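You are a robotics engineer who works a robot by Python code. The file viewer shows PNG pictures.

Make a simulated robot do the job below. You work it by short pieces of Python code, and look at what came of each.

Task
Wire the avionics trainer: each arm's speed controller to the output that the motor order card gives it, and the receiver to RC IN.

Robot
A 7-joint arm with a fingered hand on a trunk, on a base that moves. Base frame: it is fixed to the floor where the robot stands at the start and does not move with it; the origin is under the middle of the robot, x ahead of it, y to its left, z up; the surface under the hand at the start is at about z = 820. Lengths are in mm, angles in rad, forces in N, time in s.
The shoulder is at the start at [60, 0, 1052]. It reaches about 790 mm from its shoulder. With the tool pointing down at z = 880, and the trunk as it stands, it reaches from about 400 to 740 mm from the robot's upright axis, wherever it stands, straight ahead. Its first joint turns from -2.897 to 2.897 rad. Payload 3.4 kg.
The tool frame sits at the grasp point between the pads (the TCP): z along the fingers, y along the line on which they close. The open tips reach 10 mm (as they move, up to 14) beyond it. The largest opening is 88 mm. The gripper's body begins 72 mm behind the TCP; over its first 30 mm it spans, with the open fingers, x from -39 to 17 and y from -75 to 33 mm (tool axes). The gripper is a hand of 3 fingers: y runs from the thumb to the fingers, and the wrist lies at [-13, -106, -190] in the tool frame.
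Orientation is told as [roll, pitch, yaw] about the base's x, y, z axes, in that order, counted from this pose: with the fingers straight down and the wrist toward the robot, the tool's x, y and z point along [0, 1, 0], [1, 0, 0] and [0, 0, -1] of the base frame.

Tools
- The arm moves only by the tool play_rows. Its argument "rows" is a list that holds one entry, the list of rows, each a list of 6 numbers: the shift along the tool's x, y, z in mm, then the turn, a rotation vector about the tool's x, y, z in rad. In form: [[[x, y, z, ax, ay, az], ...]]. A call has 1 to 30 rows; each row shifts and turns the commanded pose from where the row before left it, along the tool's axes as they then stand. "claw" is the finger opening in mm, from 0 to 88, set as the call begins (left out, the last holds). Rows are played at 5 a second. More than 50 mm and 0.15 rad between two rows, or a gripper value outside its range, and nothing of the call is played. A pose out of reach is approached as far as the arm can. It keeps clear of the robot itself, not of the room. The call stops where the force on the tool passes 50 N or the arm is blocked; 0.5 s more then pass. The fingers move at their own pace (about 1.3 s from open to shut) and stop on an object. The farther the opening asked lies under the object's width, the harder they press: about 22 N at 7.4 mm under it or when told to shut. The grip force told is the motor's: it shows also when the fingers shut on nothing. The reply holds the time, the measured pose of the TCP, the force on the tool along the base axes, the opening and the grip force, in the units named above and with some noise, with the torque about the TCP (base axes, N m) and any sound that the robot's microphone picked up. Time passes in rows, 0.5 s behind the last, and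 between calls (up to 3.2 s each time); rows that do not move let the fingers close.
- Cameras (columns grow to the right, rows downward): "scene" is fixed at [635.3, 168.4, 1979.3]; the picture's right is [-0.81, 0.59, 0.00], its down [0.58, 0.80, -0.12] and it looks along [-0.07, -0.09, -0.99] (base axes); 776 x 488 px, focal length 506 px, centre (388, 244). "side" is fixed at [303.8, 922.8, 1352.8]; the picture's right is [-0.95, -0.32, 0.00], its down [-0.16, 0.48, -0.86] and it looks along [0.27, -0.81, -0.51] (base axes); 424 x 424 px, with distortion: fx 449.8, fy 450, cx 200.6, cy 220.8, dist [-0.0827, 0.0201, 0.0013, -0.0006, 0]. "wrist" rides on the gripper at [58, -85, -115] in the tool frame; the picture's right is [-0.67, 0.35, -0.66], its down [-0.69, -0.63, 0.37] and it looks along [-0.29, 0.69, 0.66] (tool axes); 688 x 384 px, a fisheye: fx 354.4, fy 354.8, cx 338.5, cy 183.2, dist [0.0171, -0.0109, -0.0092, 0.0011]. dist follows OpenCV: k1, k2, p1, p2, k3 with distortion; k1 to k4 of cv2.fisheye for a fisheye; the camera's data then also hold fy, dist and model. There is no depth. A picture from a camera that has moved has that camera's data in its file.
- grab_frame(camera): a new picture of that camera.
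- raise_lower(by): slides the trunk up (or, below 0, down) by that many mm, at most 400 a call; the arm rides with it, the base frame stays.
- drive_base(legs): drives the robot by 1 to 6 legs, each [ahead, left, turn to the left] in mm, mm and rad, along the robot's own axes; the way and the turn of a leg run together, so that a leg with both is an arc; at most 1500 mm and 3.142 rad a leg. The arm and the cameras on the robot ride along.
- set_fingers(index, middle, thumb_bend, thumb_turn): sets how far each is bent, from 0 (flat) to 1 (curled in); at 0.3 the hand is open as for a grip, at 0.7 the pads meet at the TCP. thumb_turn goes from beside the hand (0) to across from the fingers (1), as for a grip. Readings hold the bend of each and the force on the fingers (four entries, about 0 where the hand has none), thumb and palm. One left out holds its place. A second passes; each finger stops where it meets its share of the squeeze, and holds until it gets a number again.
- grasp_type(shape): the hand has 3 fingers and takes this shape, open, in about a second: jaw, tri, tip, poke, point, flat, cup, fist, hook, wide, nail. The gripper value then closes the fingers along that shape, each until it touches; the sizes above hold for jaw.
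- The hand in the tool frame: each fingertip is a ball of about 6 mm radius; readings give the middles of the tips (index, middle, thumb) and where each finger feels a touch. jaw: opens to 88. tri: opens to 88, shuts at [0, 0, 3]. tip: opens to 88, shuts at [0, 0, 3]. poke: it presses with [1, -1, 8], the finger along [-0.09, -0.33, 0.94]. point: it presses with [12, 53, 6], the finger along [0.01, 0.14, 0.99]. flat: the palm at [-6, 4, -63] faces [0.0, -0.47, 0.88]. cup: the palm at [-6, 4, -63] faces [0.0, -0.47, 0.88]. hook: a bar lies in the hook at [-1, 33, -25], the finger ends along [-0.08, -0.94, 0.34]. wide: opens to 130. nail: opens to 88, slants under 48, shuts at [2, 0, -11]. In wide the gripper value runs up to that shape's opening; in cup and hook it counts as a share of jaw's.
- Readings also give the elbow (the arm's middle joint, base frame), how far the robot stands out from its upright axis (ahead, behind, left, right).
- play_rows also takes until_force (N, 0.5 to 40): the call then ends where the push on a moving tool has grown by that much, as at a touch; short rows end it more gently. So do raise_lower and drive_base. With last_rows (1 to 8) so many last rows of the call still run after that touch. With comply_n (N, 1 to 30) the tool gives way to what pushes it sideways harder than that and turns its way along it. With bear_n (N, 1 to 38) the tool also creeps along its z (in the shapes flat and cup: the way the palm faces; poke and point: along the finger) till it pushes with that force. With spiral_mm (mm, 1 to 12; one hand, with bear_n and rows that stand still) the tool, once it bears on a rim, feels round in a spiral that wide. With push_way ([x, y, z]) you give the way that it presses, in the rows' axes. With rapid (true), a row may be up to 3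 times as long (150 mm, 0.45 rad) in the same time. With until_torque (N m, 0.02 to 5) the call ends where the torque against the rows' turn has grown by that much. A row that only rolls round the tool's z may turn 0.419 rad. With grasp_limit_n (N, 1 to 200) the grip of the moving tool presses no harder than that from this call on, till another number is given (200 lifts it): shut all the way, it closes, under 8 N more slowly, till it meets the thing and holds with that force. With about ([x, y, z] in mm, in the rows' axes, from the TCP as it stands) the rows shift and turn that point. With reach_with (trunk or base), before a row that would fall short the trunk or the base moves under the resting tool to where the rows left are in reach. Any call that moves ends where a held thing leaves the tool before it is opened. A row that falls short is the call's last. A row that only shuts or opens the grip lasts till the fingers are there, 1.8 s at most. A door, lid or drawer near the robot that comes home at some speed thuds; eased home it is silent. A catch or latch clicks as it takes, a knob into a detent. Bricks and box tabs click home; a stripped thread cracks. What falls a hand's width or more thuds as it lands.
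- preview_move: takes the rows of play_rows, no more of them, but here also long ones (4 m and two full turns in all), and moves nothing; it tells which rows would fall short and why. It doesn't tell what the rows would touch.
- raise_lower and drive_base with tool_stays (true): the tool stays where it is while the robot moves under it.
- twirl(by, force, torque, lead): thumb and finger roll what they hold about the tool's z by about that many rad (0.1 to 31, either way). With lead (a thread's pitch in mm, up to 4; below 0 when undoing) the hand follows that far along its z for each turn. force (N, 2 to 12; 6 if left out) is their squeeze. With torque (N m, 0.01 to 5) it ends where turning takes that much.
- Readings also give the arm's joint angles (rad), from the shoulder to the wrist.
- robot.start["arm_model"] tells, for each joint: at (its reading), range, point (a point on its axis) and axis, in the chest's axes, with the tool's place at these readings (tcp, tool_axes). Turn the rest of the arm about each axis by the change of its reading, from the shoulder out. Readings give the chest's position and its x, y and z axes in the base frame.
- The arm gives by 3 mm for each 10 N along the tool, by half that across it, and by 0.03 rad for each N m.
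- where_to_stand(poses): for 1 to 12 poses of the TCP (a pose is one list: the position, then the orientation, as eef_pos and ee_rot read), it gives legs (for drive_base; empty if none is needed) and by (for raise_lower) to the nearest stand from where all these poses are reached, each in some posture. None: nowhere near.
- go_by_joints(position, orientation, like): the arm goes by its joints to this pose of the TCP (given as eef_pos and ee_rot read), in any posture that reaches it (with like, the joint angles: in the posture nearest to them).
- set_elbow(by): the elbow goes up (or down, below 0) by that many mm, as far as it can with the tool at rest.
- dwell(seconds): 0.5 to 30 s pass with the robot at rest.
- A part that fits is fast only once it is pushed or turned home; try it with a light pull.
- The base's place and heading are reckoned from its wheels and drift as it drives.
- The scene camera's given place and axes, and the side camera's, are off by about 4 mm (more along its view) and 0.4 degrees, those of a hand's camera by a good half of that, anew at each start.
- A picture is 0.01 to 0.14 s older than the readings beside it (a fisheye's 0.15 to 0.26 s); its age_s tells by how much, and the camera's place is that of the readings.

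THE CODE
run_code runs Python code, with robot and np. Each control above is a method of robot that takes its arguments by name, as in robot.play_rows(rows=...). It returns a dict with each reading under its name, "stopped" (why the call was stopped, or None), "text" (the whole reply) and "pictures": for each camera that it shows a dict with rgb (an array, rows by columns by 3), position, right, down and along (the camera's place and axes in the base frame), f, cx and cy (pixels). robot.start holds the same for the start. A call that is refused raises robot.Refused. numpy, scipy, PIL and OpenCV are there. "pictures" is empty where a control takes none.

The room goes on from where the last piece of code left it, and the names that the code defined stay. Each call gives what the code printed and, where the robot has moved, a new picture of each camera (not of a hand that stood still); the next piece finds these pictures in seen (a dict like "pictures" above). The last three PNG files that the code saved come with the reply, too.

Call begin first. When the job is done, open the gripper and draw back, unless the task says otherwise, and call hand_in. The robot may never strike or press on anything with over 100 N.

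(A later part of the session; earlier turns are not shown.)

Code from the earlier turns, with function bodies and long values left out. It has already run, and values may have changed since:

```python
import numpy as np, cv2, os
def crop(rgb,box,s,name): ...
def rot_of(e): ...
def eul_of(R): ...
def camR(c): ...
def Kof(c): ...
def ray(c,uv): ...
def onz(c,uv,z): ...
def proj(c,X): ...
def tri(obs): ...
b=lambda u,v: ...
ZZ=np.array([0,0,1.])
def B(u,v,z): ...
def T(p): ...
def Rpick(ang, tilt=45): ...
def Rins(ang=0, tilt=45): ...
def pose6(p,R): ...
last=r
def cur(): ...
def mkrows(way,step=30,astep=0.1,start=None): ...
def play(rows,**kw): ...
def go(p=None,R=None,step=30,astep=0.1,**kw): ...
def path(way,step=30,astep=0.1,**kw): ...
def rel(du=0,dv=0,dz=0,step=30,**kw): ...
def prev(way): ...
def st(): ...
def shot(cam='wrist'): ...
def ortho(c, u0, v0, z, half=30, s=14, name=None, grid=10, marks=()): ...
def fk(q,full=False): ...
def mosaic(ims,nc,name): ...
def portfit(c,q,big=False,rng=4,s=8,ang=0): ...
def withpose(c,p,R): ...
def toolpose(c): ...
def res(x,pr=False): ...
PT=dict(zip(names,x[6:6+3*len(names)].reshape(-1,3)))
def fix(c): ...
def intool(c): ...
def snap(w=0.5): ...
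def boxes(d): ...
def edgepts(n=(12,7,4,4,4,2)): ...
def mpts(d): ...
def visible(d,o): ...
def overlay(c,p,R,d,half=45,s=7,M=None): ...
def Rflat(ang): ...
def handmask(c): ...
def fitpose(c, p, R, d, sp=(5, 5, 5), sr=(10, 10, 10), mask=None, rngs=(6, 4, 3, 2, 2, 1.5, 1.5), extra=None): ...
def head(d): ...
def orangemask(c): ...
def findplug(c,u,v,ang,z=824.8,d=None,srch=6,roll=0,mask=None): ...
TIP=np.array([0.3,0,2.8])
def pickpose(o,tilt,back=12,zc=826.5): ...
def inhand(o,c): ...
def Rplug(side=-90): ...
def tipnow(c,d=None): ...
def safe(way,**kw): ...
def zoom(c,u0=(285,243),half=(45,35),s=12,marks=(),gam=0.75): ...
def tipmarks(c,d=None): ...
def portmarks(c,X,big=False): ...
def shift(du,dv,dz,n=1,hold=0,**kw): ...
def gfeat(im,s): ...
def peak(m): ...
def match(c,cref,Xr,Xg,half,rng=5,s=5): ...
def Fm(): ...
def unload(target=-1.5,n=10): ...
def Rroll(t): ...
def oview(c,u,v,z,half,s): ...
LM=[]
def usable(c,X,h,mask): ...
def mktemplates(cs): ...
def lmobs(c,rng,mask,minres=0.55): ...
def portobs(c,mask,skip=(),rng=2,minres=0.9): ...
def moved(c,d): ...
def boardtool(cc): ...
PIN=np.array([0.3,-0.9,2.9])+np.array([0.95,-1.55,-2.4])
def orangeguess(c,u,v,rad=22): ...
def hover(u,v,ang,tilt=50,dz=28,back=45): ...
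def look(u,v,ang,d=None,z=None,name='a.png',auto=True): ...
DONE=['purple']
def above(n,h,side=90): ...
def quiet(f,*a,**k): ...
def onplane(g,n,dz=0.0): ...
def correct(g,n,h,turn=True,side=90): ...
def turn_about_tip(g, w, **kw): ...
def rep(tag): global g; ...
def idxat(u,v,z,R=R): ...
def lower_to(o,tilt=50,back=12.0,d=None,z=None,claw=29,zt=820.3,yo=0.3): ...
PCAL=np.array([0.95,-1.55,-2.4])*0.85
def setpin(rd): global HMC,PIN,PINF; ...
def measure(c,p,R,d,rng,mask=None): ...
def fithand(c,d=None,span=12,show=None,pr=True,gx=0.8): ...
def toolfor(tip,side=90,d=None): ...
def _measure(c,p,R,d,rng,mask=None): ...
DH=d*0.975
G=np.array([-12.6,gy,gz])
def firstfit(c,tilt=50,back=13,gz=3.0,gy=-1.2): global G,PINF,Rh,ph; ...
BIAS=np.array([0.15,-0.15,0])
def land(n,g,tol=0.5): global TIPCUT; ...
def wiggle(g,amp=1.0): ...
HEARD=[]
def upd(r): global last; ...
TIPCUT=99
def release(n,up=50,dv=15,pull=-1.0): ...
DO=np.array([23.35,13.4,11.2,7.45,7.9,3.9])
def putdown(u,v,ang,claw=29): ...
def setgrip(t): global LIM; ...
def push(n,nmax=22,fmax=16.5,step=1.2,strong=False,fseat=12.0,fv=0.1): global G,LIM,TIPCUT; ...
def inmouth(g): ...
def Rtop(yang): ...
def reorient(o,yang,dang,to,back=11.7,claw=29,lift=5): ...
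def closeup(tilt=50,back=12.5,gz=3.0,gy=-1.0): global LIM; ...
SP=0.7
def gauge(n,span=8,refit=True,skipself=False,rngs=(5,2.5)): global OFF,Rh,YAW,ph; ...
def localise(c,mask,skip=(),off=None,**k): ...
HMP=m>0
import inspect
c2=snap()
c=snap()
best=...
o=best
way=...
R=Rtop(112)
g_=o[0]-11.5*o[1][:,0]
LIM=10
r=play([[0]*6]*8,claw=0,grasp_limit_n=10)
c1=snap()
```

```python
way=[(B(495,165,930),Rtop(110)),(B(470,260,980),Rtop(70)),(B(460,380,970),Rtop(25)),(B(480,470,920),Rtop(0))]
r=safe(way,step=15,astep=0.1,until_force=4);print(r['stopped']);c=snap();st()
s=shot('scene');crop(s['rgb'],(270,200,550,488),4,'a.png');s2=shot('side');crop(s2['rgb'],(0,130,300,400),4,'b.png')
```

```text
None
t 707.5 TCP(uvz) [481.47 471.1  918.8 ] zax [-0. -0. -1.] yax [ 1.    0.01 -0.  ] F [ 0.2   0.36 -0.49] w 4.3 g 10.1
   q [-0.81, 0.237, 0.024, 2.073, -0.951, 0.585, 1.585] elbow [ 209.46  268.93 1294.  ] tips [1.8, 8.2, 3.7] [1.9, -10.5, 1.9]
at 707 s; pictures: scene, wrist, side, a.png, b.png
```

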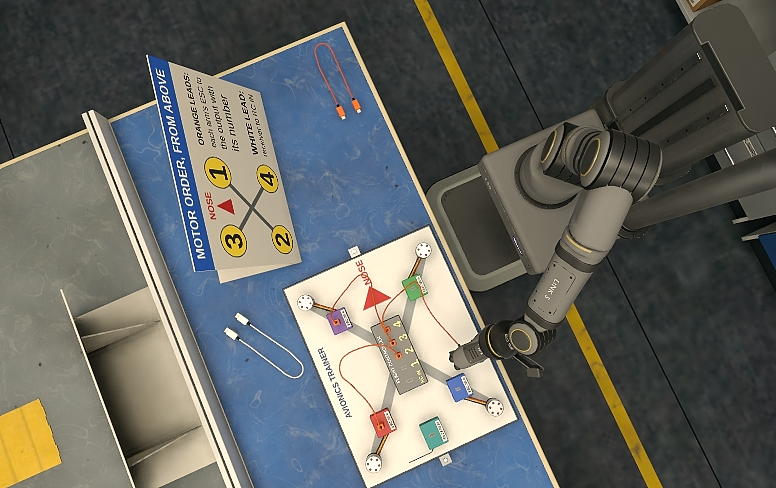

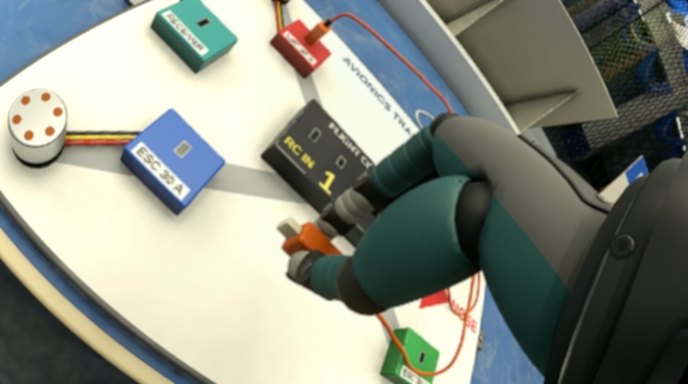

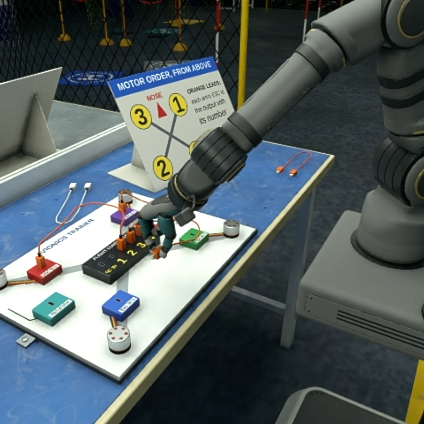

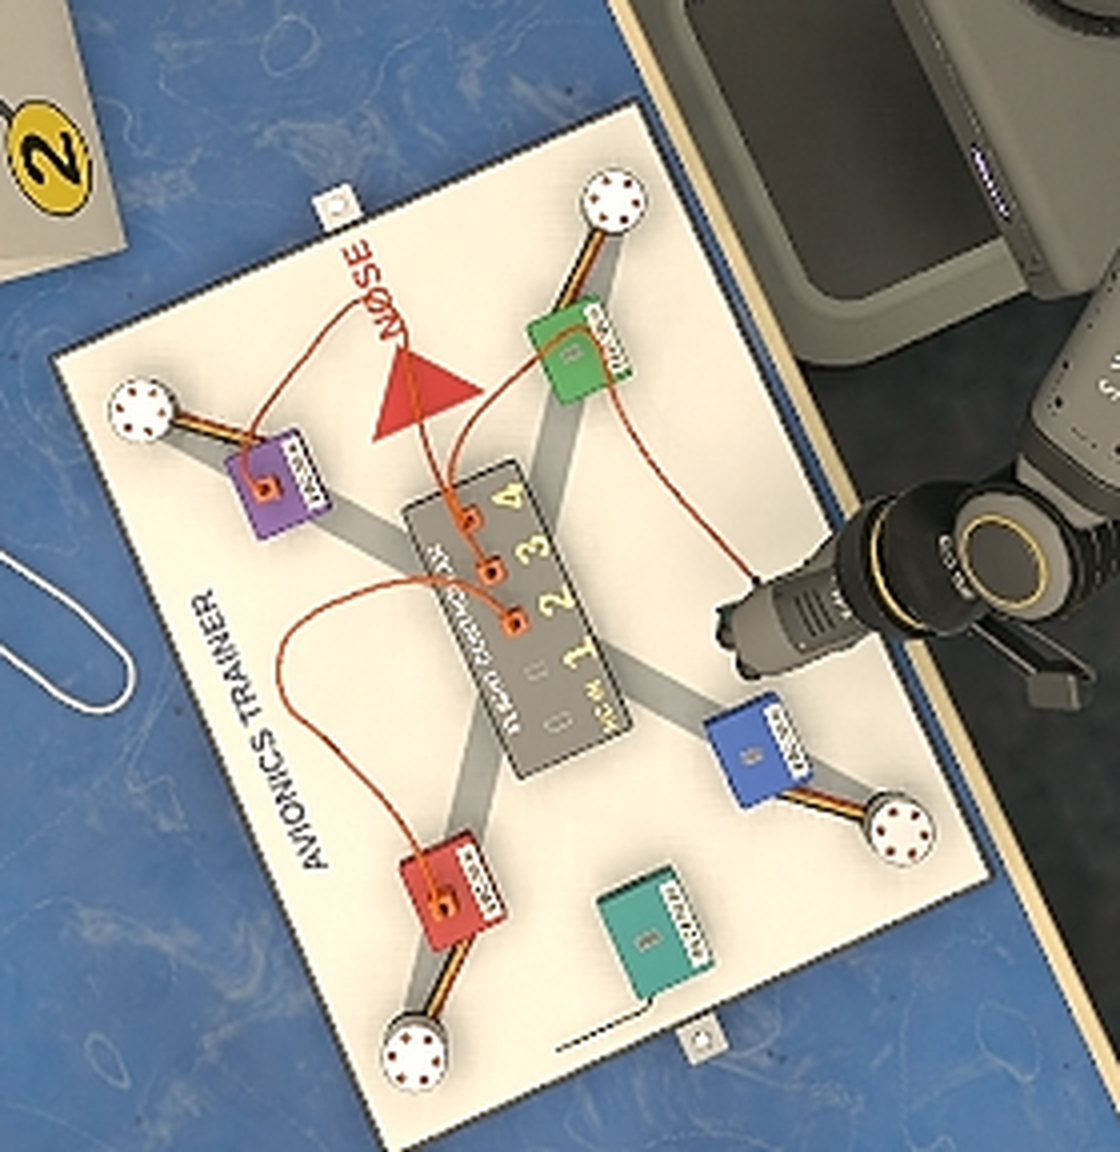

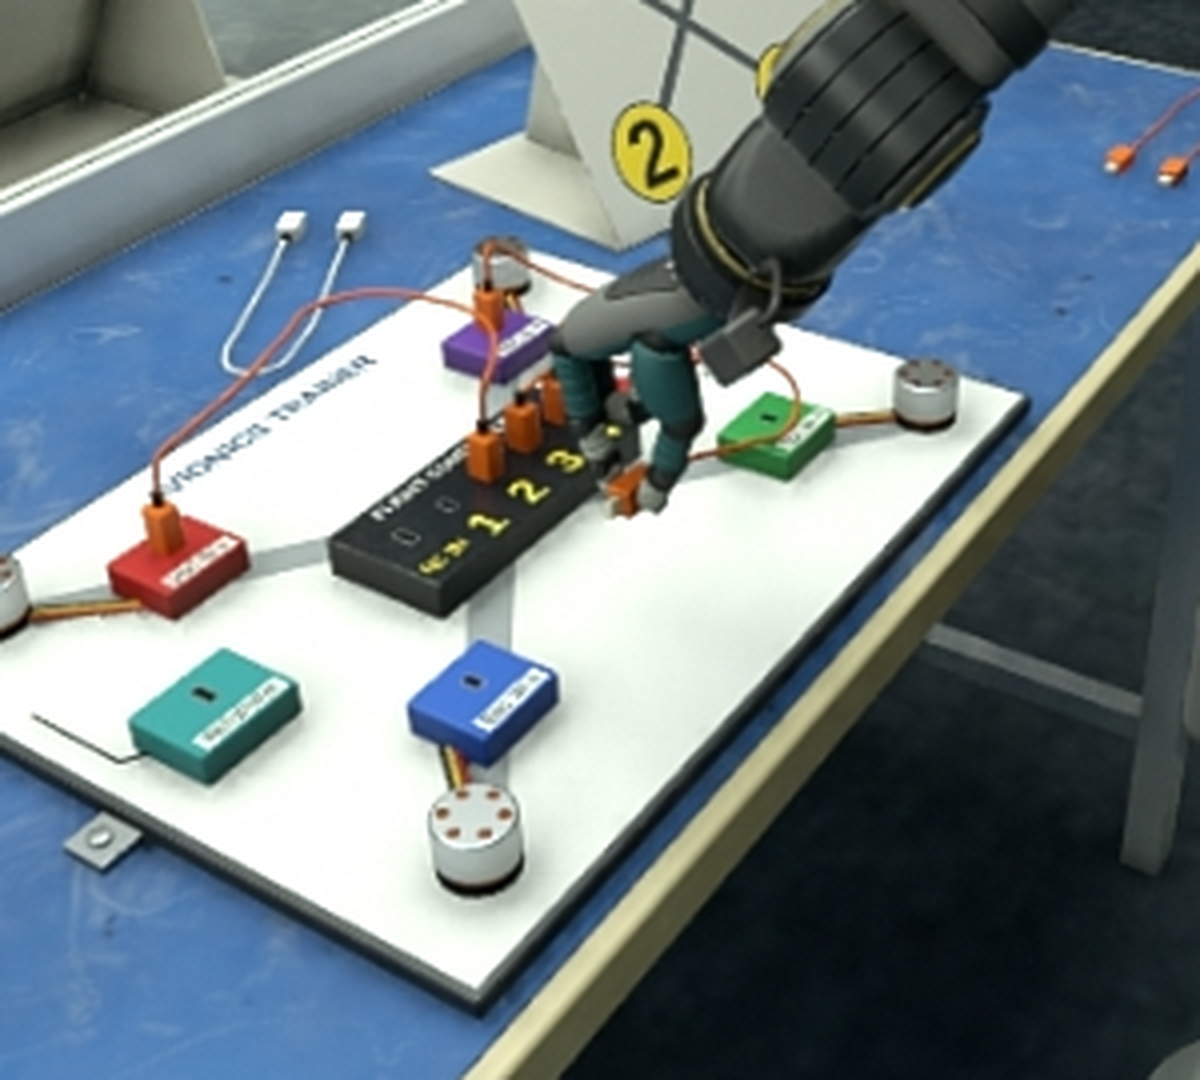

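```python
safe([(B(500,455,870),Rtop(5)),(B(500,455,852),Rtop(5))],step=10)
r=quiet(shift,0,0,-14,n=14,until_force=1.5);st();c1=snap(0)
play([[0]*6]*5,claw=29);c2=snap();shift(0,0,12,n=2);c=snap()
mosaic([zoom(k,u0=(310,255),half=(55,45),s=5,gam=1) for k in(c1,c2)],2,'b.png')
ortho(c,500,455,839,50,8,'a.png');
```

```text
t 713.0 TCP(uvz) [498.78 454.64 843.5 ] zax [ 0.  0. -1.] yax [1.   0.08 0.  ] F [-0.25  1.17  1.6 ] w 5.2 g 10.1
   q [-0.867, 0.435, -0.127, 2.117, -1.367, 0.351, 1.958] elbow [ 237.73  304.28 1271.  ] tips [3.2, 7.5, 4.0] [3.3, -10.4, 2.0]
at 717 s; pictures: scene, wrist, side, b.png, a.png
```

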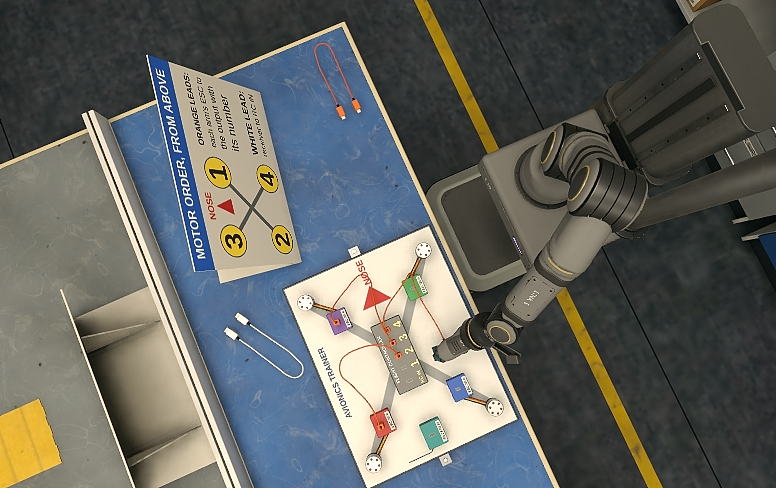

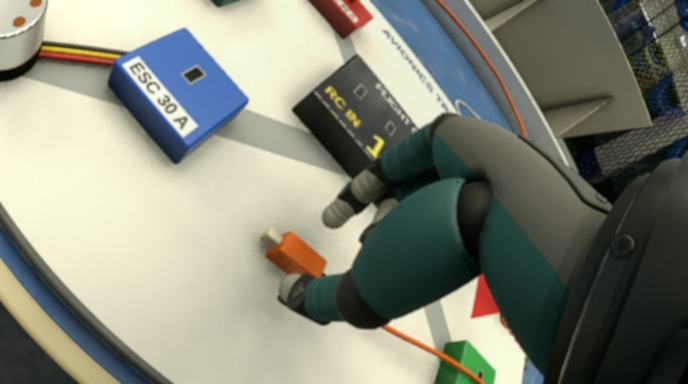

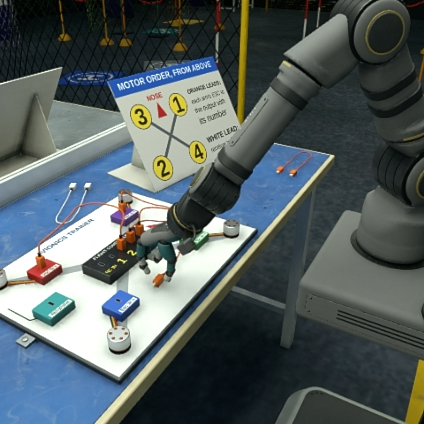

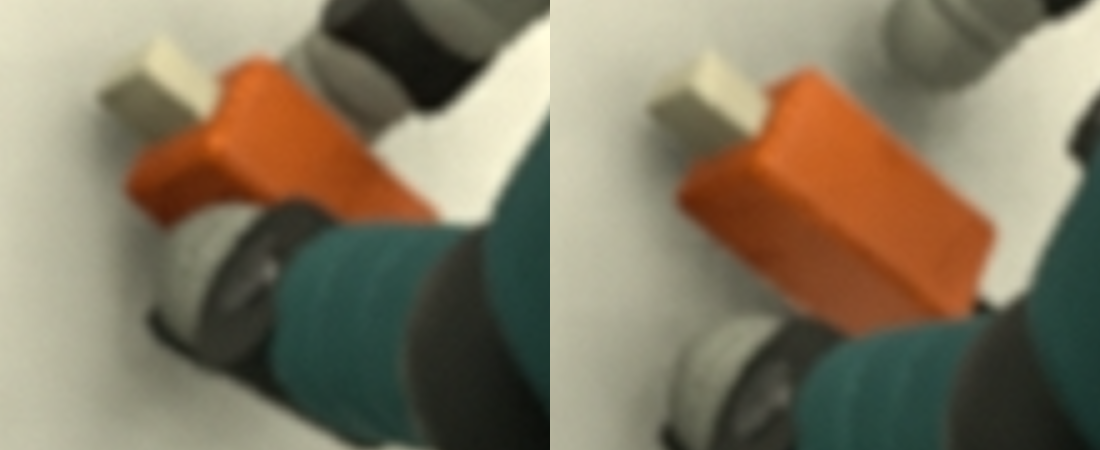

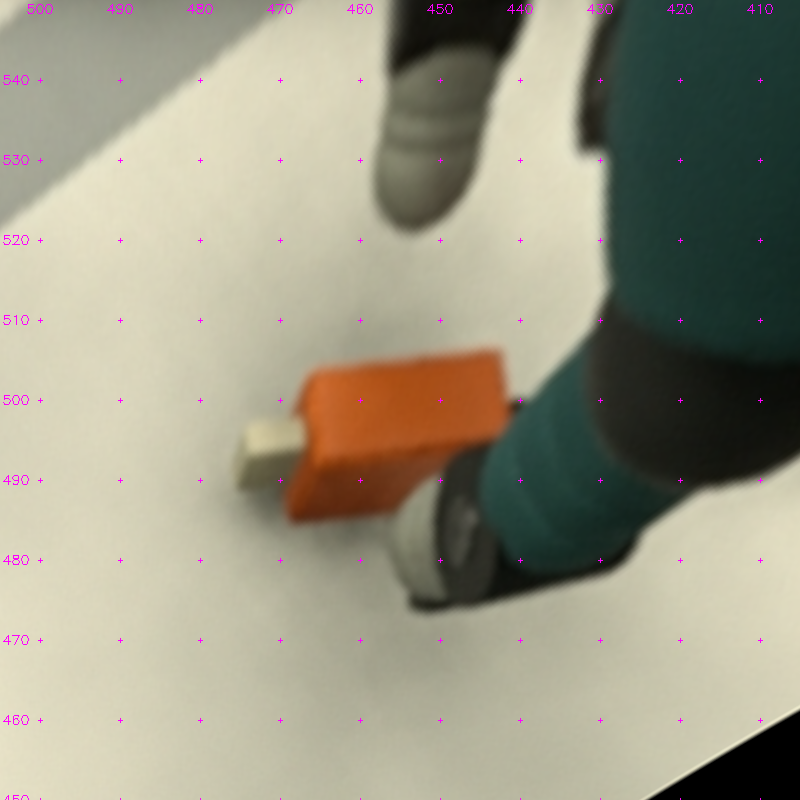

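```python
print(BIAS,SP,PCAL,TIP)
sw=lambda d:np.array(d)[[0,2,1,3,5,4]]
DOs=sw(DO);DHs=sw(DH)
o=findplug(c,494,467,95,z=838.8,d=DOs,srch=3)
t=T(o[0]);ang=head(o[1][:,0])
p,R=hover(t[0],t[1],ang,dz=35+13,back=45)
safe([(cur()[0]+ZZ*15,None),(p,R)],step=12,astep=0.1)
c,o=look(t[0],t[1],ang,d=DOs,z=838.5,auto=False);st()
```

```text
[ 0.15 -0.15  0.  ] 0.7 [ 0.81 -1.32 -2.04] [0.3 0.  2.8]
plug front [493.63 467.67 838.74] head 96.6 58 45
plug front [493.61 468.55 838.47] head 95.9 50 43
t 720.3 TCP(uvz) [498.72 425.08 874.  ] zax [-0.09  0.76 -0.64] yax [ 0.99  0.12 -0.  ] F [ 0.01 -0.01 -0.04] w 30.9 g 0.1
   q [1.025, 1.196, 1.236, 2.379, -2.88, 0.332, 2.639] elbow [ 302.37    6.92 1131.7 ] tips [-0.6, 20.8, 3.2] [0.8, -20.6, 2.1]
at 720 s; pictures: scene, wrist, side, a.png
```

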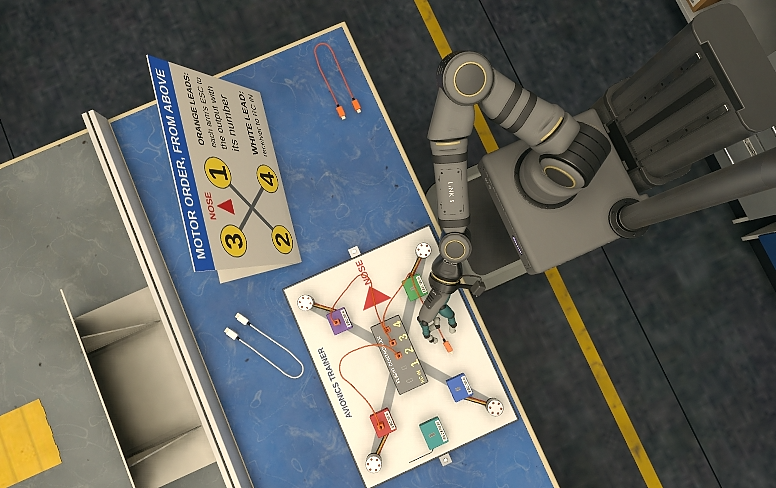

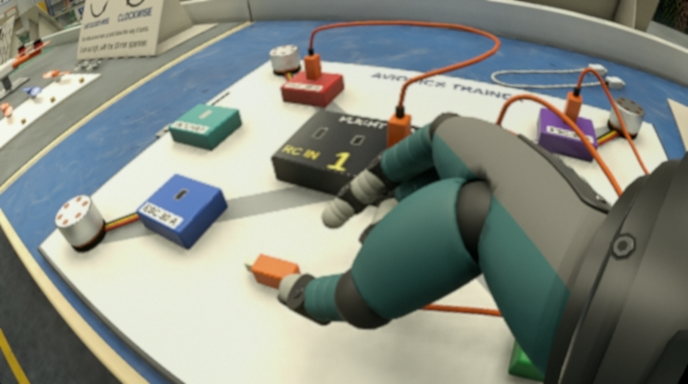

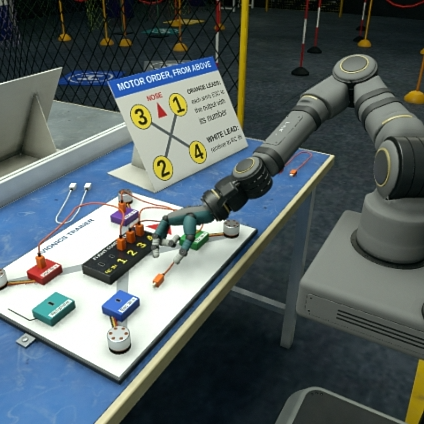

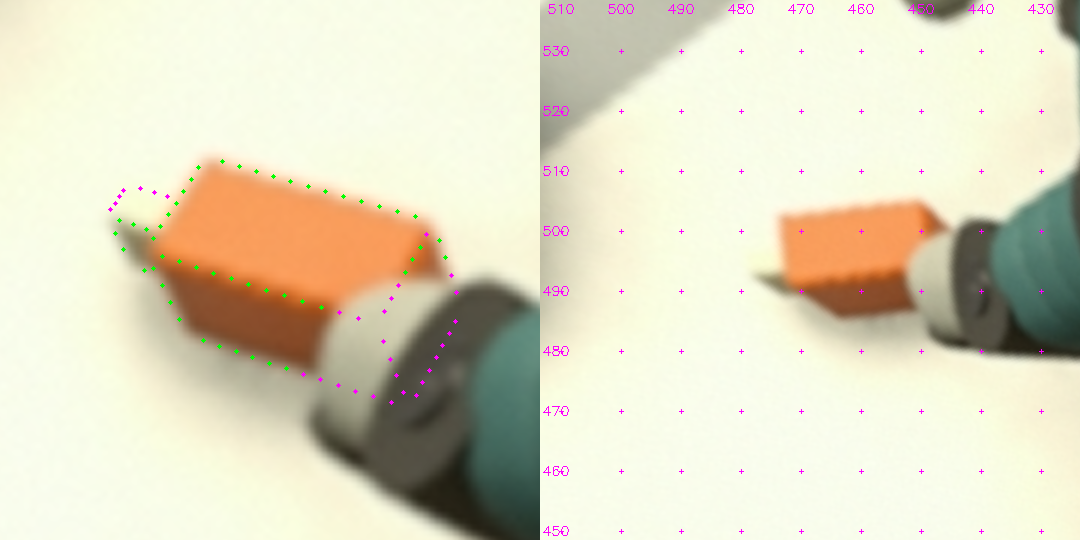

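```python
c,o=lower_to(o,tilt=50,back=12.5,d=DOs,z=838.5,zt=832.5,yo=0.5,claw=27)
DD=DHs
c3,sh=closeup(50,gz=2.0);mosaic(sh,1,'a.png')
# free fit of the grip height
for gz in(0.5,1.5,2.5,3.5):
    G[2]=gz;fithand(c3,span=4)
```

```text
plug front [492.93 466.88 838.48] head 95.9 46 33
residual [-1.34 -0.91 -6.28]
STOPPED: stopped in row 11: the force on the tool changed by as much as was ask
t 726.2 TCP(uvz) [495.06 450.47 841.6 ] zax [-0.08  0.77 -0.64] yax [0.99 0.1  0.  ] F [-0.32  0.67  2.82] w 27.2 g 0.0
   q [1.023, 1.644, 1.253, 2.339, -2.658, 0.56, 2.084] elbow [ 308.97   -3.95 1017.8 ] tips [0.3, 19.5, 3.0] [-0.4, -19.8, 1.4]
touch [[-4.2, 20.5, 8.5], None, [-3.8, -21.4, 8.6]] [1.6, 0.1, 0.0, 0.1, 1.3, 0.2]
limit 22.0 grip 9.3
t 731.1 TCP(uvz) [494.54 450.05 854.5 ] zax [-0.08  0.77 -0.64] yax [0.99 0.1  0.  ] F [-0.14  0.32 -0.23] w 7.5 g 10.3
   q [1.03, 1.609, 1.286, 2.358, -2.611, 0.564, 2.082] elbow [ 312.95   -8.72 1025.4 ] tips [1.0, 9.1, 2.8] [1.3, -10.8, 2.3]
touch [[0.4, 5.8, 3.2], None, [1.9, -5.9, 2.2]]
in hand [ 9.07 -3.12 13.45] pivot 53.0 width [-0.01 -1.   -0.01] n 42 38 g [-14.56  -1.21   2.04] pin [ 1.15 -0.33  2.65]
in hand [ 9.39 -3.71 12.53] pivot 53.6 width [-0.01 -1.   -0.  ] n 40 37 g [-14.02  -1.95   1.08] pin [ 1.15 -0.33  2.65]
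in hand [ 9.18 -3.32 13.14] pivot 53.2 width [-0.01 -1.   -0.01] n 41 38 g [-14.38  -1.46   1.72] pin [ 1.15 -0.33  2.65]
in hand [ 8.95 -2.92 13.76] pivot 52.8 width [-0.01 -1.   -0.02] n 42 37 g [-14.73  -0.95   2.37] pin [ 1.15 -0.33  2.65]
in hand [ 8.72 -2.5  14.4 ] pivot 52.4 width [-0.02 -1.   -0.02] n 42 38 g [-15.08  -0.42   3.06] pin [ 1.15 -0.33  2.65]
at 731 s; pictures: scene, wrist, side, a.png
```

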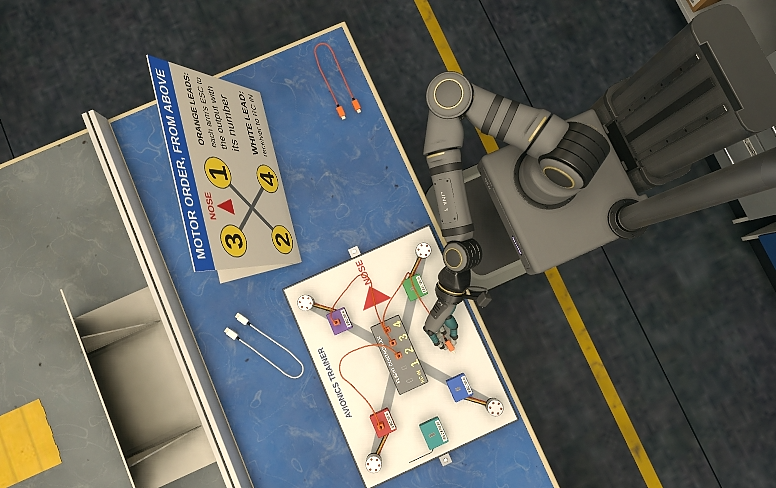

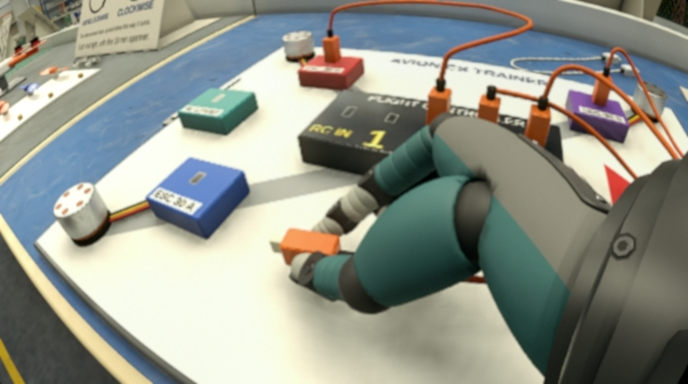

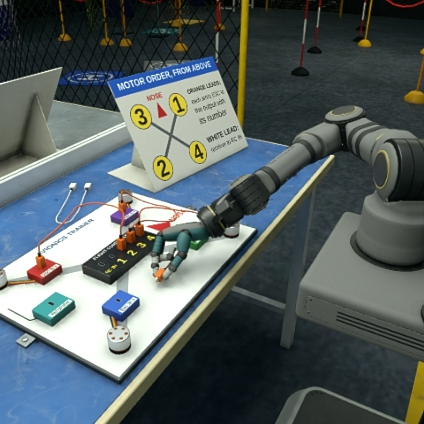

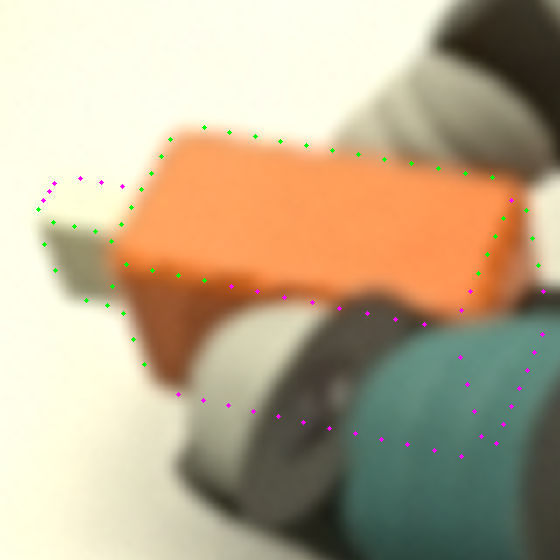

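```python
G=np.array([-14.6,-1.0,2.2]);ph,Rh=fithand(c3,span=4)
rel(dz=45,step=12);quiet(lambda:upd(robot.set_elbow(by=170)));st()
p,R=above('blue',50,side=180);OFF=np.array([0.,0,0]);YAW=-3;p,R=above('blue',50,side=180)
way=[(B(497,470,930),Rpick(115,28)),(B(505,510,935),Rpick(145,0)),(p+ZZ*10,Rpick(170,-25)),(p,R)]
print(prev(way));print(T(R[:,1]),T(R[:,2]))
r=safe(way,step=12,astep=0.1,until_force=4);st()
g=gauge('blue',rngs=(14,5,2.5));mosaic([g['im']],1,'a.png')
```

```text
in hand [ 9.02 -3.04 13.57] pivot 52.9 width [-0.01 -1.   -0.01] n 42 37 g [-14.63  -1.1    2.18] pin [ 1.15 -0.33  2.65]
t 733.6 TCP(uvz) [495.32 451.65 898.3 ] zax [-0.08  0.77 -0.64] yax [0.99 0.1  0.  ] F [ 0.43 -0.11  1.  ] w 7.0 g 10.3
   q [0.946, 1.087, 1.309, 2.391, -2.824, 0.382, 2.759] elbow [ 312.58   30.56 1155.7 ] tips [1.0, 9.1, 2.8] [0.9, -11.1, 2.6]
every row is in reach
fingertips at the last pose, as now bent (base frame): [[619.0, 434.0, 921.0], [591.0, 429.0, 968.0], [614.0, 415.0, 922.0]]
[-0.    1.    0.01] [ 0.6   0.01 -0.8 ]
t 739.5 TCP(uvz) [512.22 544.8  923.6 ] zax [ 0.6  0.  -0.8] yax [0. 1. 0.] F [-0.22  0.06 -0.5 ] w 5.6 g 10.0
   q [-0.086, 0.408, 0.714, 2.049, -2.548, 0.122, 1.374] elbow [ 271.09  229.58 1275.  ] tips [3.7, 7.8, 4.7] [0.4, -11.4, 2.2]
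loc n 3 med px 0.10 max 0.1 d [ 0.46 -2.13  0.24  0.17  0.02 -6.69] sd [0.6  0.62 0.51 4.64]
in hand [10.49 -4.48 13.22] pivot 48.6 width [-0.07 -1.   -0.05] n 44 32 g [-15.16  -1.13   2.03] pin [ 1.3  -0.75  2.64]
tip-port [-2.14 -4.76 49.23] axis [-0.08 -0.08 -0.99] width [ 0.02 -1.    0.08] F [ 0.25 -0.11 -0.18]
at 740 s; pictures: scene, wrist, side, a.png
```

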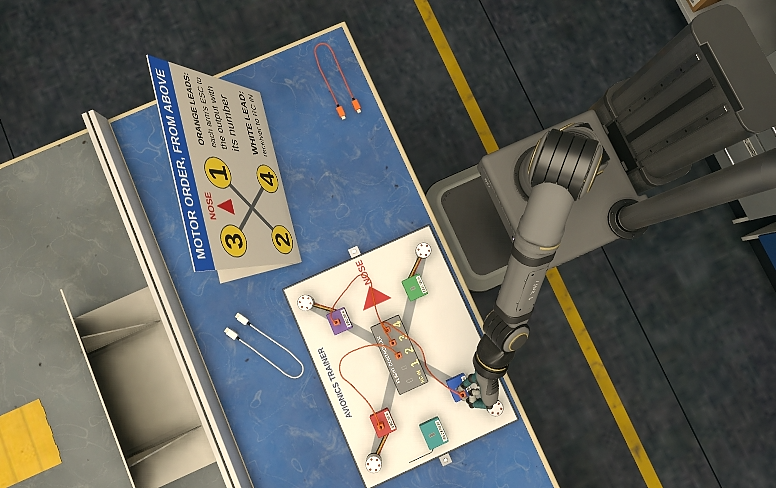

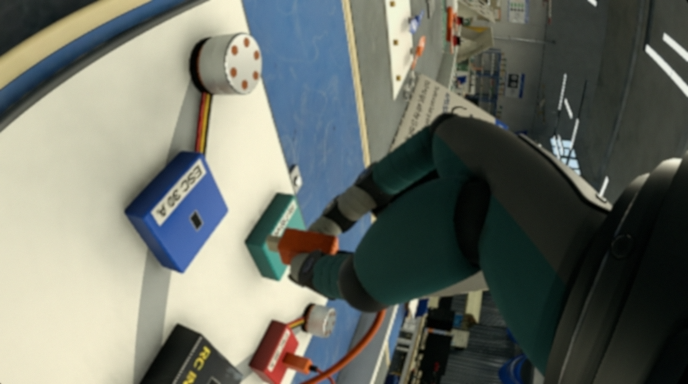

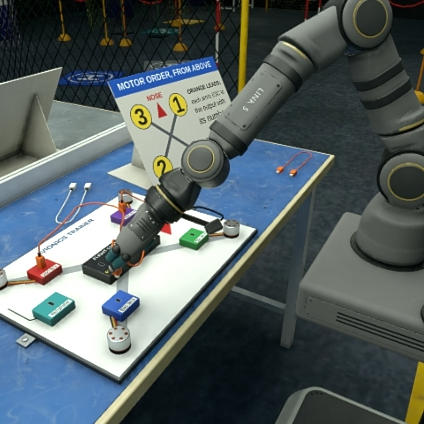

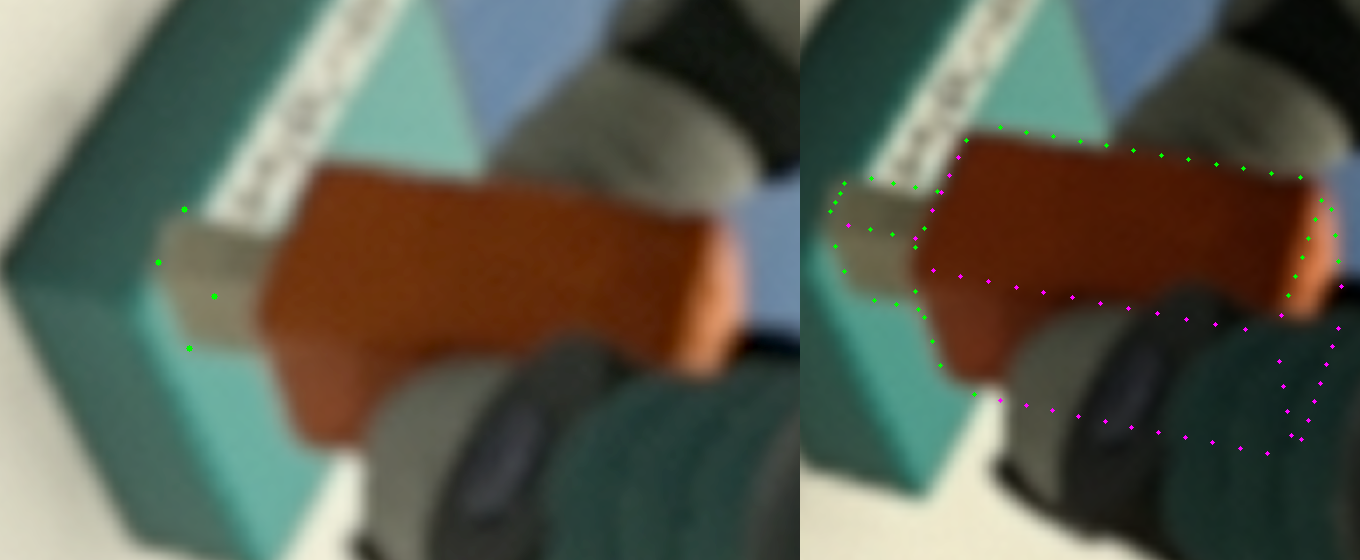

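```python
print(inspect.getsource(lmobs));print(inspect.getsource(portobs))
print({k:np.round(v['X'],1).tolist() for k,v in (LM.items() if isinstance(LM,dict) else enumerate(LM)) if v['X'][1]>480})
k0=list(LM.keys())[0] if isinstance(LM,dict) else 0;print({a:(type(b),getattr(b,'shape',None)) for a,b in LM[k0].items()})
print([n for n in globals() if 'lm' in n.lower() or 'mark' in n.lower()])
cc=g['c'];print([(k,uv,s) for k,uv,s in lmobs(cc,2.5,HMP,0.2)],portobs(cc,HMP,DONE,rng=2.5,minres=0.7))
ortho(cc,515,541,850.7,32,14,'a.png',marks=[PT['blue'][:2]]);
```

```text
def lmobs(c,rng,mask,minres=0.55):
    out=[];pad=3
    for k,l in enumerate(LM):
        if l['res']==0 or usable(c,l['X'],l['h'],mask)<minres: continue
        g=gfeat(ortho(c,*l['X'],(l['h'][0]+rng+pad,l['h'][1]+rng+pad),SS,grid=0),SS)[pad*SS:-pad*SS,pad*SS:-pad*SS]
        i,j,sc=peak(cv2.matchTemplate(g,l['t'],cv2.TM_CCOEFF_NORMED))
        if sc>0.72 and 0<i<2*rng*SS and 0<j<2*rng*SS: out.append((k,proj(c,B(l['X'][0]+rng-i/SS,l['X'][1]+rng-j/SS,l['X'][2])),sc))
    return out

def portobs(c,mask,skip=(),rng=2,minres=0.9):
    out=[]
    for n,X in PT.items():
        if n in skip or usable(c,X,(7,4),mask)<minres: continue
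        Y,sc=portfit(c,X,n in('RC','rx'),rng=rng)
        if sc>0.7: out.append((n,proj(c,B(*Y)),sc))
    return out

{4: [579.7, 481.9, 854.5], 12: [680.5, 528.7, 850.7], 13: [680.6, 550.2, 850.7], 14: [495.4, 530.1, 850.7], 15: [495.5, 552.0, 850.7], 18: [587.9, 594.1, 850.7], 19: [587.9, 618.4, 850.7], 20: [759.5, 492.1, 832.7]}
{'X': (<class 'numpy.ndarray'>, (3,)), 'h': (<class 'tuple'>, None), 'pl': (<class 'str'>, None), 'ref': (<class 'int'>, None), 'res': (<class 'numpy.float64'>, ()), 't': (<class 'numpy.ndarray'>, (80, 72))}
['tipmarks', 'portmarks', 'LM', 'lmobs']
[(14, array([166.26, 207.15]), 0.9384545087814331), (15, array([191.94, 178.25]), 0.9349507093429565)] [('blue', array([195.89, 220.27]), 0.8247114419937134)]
at 740 s; pictures: a.png
```

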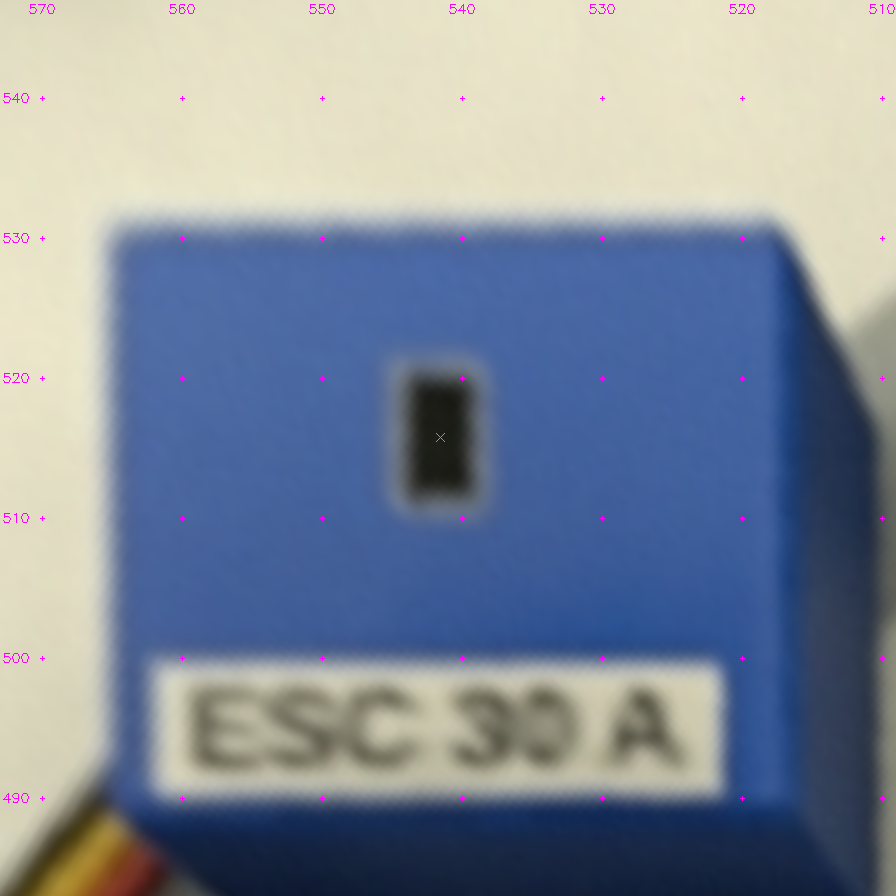

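```python
SIDE=180
src=inspect.getsource(push).replace("L_=F[:2]-[0,fv*F[2]]","L_=F[:2]-fv*F[2]*np.array([np.cos(np.radians(SIDE)),np.sin(np.radians(SIDE))])")
print('SIDE' in src)
def push(n,nmax=22,fmax=16.5,step=1.2,strong=False,fseat=12.0,fv=0.1):
    global G,TIPCUT,LIM
    zs=[];n0=len(HEARD);nw=0;TIPCUT=3;sd=np.array([np.cos(np.radians(SIDE)),np.sin(np.radians(SIDE))])
    for k in range(nmax):
        r=quiet(shift,0,0,-step,n=2,hold=3);F=Fm()
        g=quiet(gauge,n,4,skipself=True);G[0]=0.5*G[0]+0.5*(Rh.T@(PIN-ph))[0];e=g['e'];snapped=len(HEARD)>n0
        if e[2]<-2: TIPCUT=0.01
        print(k,'F',F,'tip',e,'axis',g['ax'][:2],'gx %.1f'%G[0],'grip',r['grasp_force'],HEARD[n0:] or '');zs.append(zoom(g['c'],u0=(300,245),half=(45,32),s=5))
        if snapped and F[2]>fseat: break
        if F[2]>fmax: break
        if not snapped and ((F[2]>2.5 and e[2]>-0.15) or np.hypot(*g['ax'][:2])>0.22): print('does not sink');break
        if not strong and last['grasp_force']>13: LIM=11;play([[0]*6],grasp_limit_n=LIM)
        if not snapped and F[2]>4.5 and e[2]>-2.0:
            if nw>=3 and F[2]>8: print('stuck');break
            if np.hypot(*g['ax'][:2])>0.04: shift(*np.clip(g['ax'][:2]*15,-1.5,1.5),0,n=2)
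            r=wiggle(g);nw+=1;print('  rocked',Fm());continue
        if not strong and F[2]>5.5: LIM=18;play([[0]*6],grasp_limit_n=LIM);strong=True
        L_=F[:2]-fv*F[2]*sd
        if np.hypot(*L_)>1.0: shift(*np.clip(L_*0.18,-.5,.5),0)
    TIPCUT=99;mosaic(zs[-12:],3,'c.png');return len(HEARD)>n0
correct(g,'blue',14,side=180);g=gauge('blue');im=g['im']
correct(g,'blue',4,side=180);g=gauge('blue',4);st();mosaic([im,g['im']],1,'a.png')
```

```text
True
loc n 3 med px 0.18 max 0.4 d [-0.33 -2.49  0.43  0.32  0.12 -6.79] sd [0.42 0.36 0.37 1.76]
in hand [10.51 -2.8  12.99] pivot 47.5 width [ 0.03 -1.    0.01] n 38 25 g [-14.64  -0.95   2.17] pin [ 1.38 -0.96  2.76]
tip-port [ 0.63  2.35 14.71] axis [-0.02  0.07 -1.  ] width [-0.02 -1.   -0.07] F [-0.1   0.08 -0.14]
loc n 2 med px 0.34 max 0.4 d [-0.75 -2.65  0.05  0.21  0.29 -5.99] sd [0.46 0.38 0.36 1.84]
in hand [ 9.79 -3.69 12.98] pivot 48.8 width [-0.01 -1.   -0.01] n 43 38 g [-14.35  -1.21   2.18] pin [ 1.17 -1.03  2.8 ]
tip-port [-1.29 -1.26  3.05] axis [ 0.03 -0.02 -1.  ] width [ 0.   -1.    0.02] F [-0.23  0.06 -0.08]
t 744.6 TCP(uvz) [512.35 547.59 876.  ] zax [ 0.68 -0.   -0.73] yax [-0.01  1.   -0.02] F [-0.23  0.06 -0.08] w 6.5 g 9.6
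   q [0.038, 0.668, 0.897, 2.094, -2.588, 0.431, 1.161] elbow [ 327.38  216.29 1236.7 ] tips [1.0, 7.3, 3.3] [0.7, -10.9, 2.1]
at 745 s; pictures: scene, wrist, side, a.png
```

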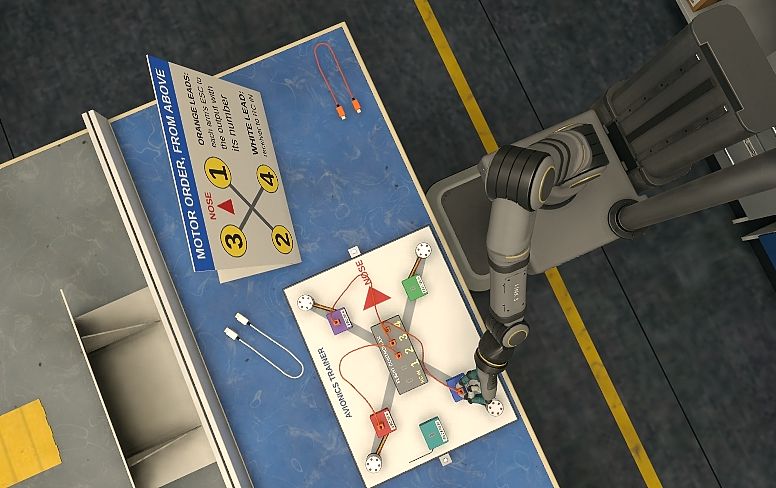

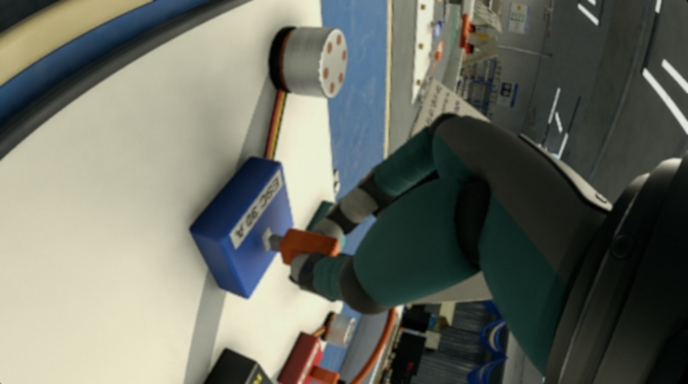

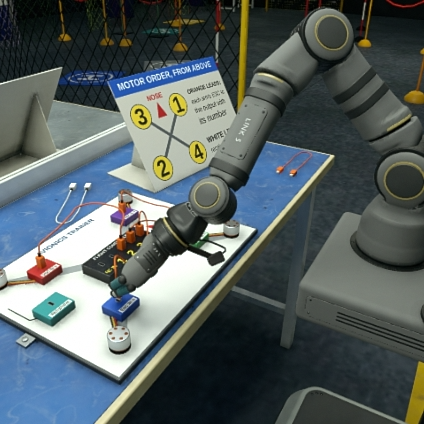

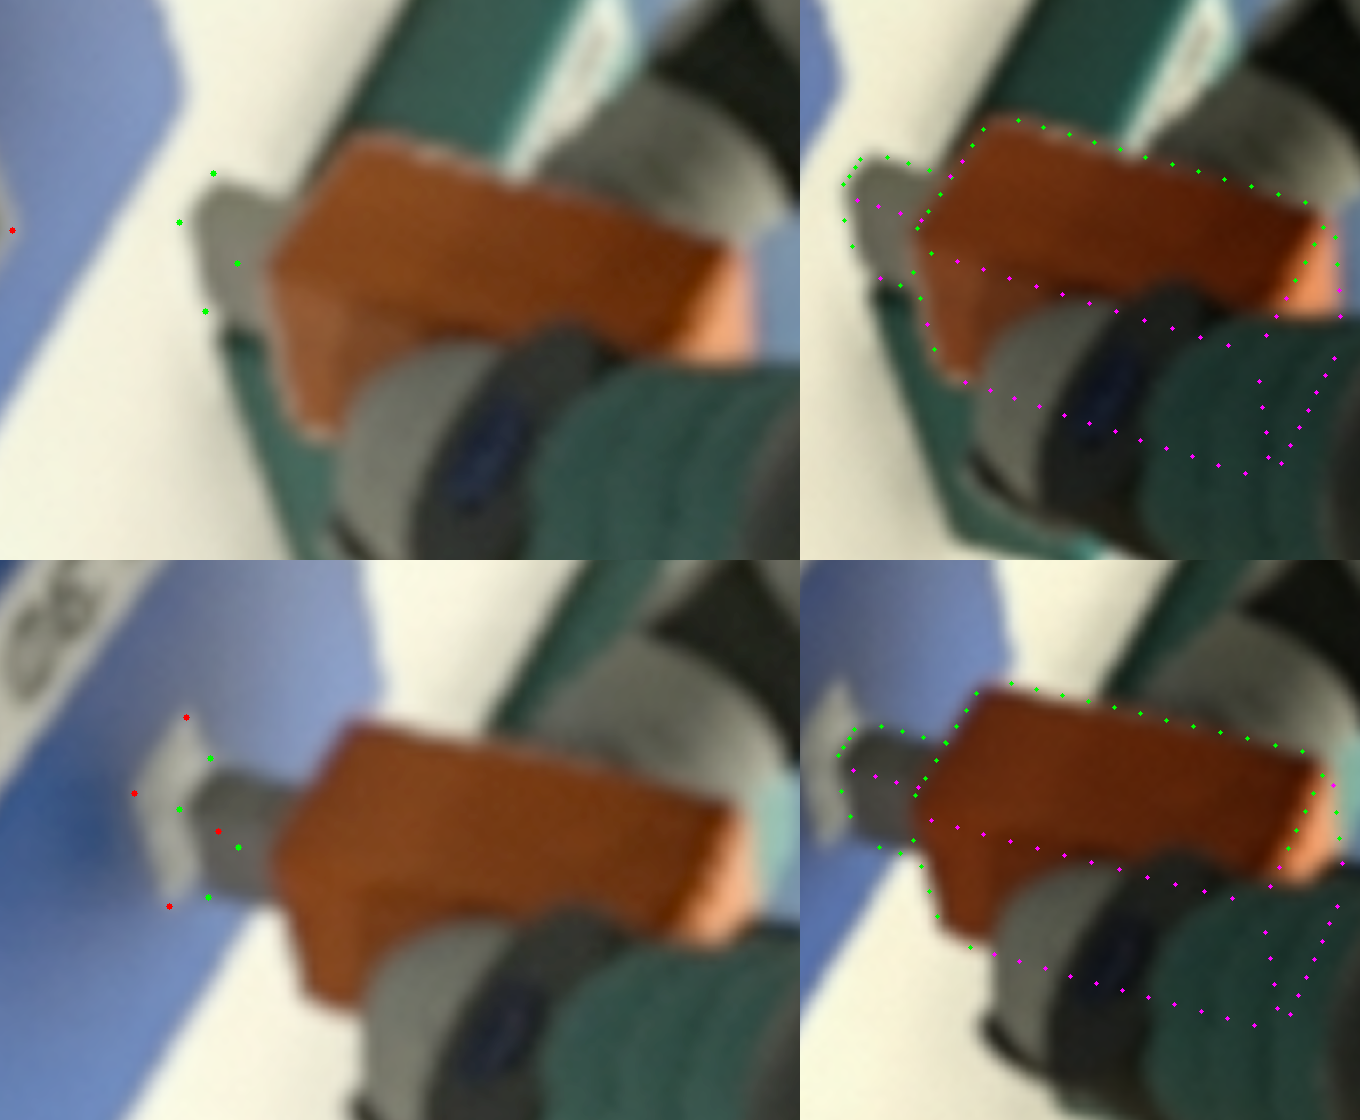

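```python
BIAS=np.array([0.1,0.1,0]);g=land('blue',g);st()
```

```text
tip [ 0.44 -0.74  2.81] axis [ 0.03 -0.02]
  tip [ 0.47 -0.02  1.08] axis [ 0.04 -0.04]
loc n 2 med px 0.22 max 0.2 d [-0.6  -3.74  0.02 -0.01  0.1  -6.72] sd [0.45 0.36 0.34 1.84]
in hand [ 9.95 -4.   13.1 ] pivot 48.7 width [-0.04 -1.   -0.02] n 36 34 g [-14.5   -1.03   2.08] pin [ 1.19 -1.07  2.9 ]
tip-port [-0.   -0.55 -0.3 ] axis [ 0.03 -0.06 -1.  ] width [ 0.02 -1.    0.06] F [0.52 0.22 1.47]
pinch [-2.69  1.66 21.71]
t 748.9 TCP(uvz) [513.52 549.78 873.1 ] zax [ 0.68 -0.   -0.73] yax [-0.01  1.   -0.01] F [0.52 0.22 1.47] w 5.6 g 14.7
   q [0.03, 0.688, 0.89, 2.082, -2.594, 0.44, 1.154] elbow [ 330.24  222.11 1233.1 ] tips [3.4, 8.1, 3.7] [1.1, -11.8, 2.9]
at 749 s; pictures: scene, wrist, side, a.png
```

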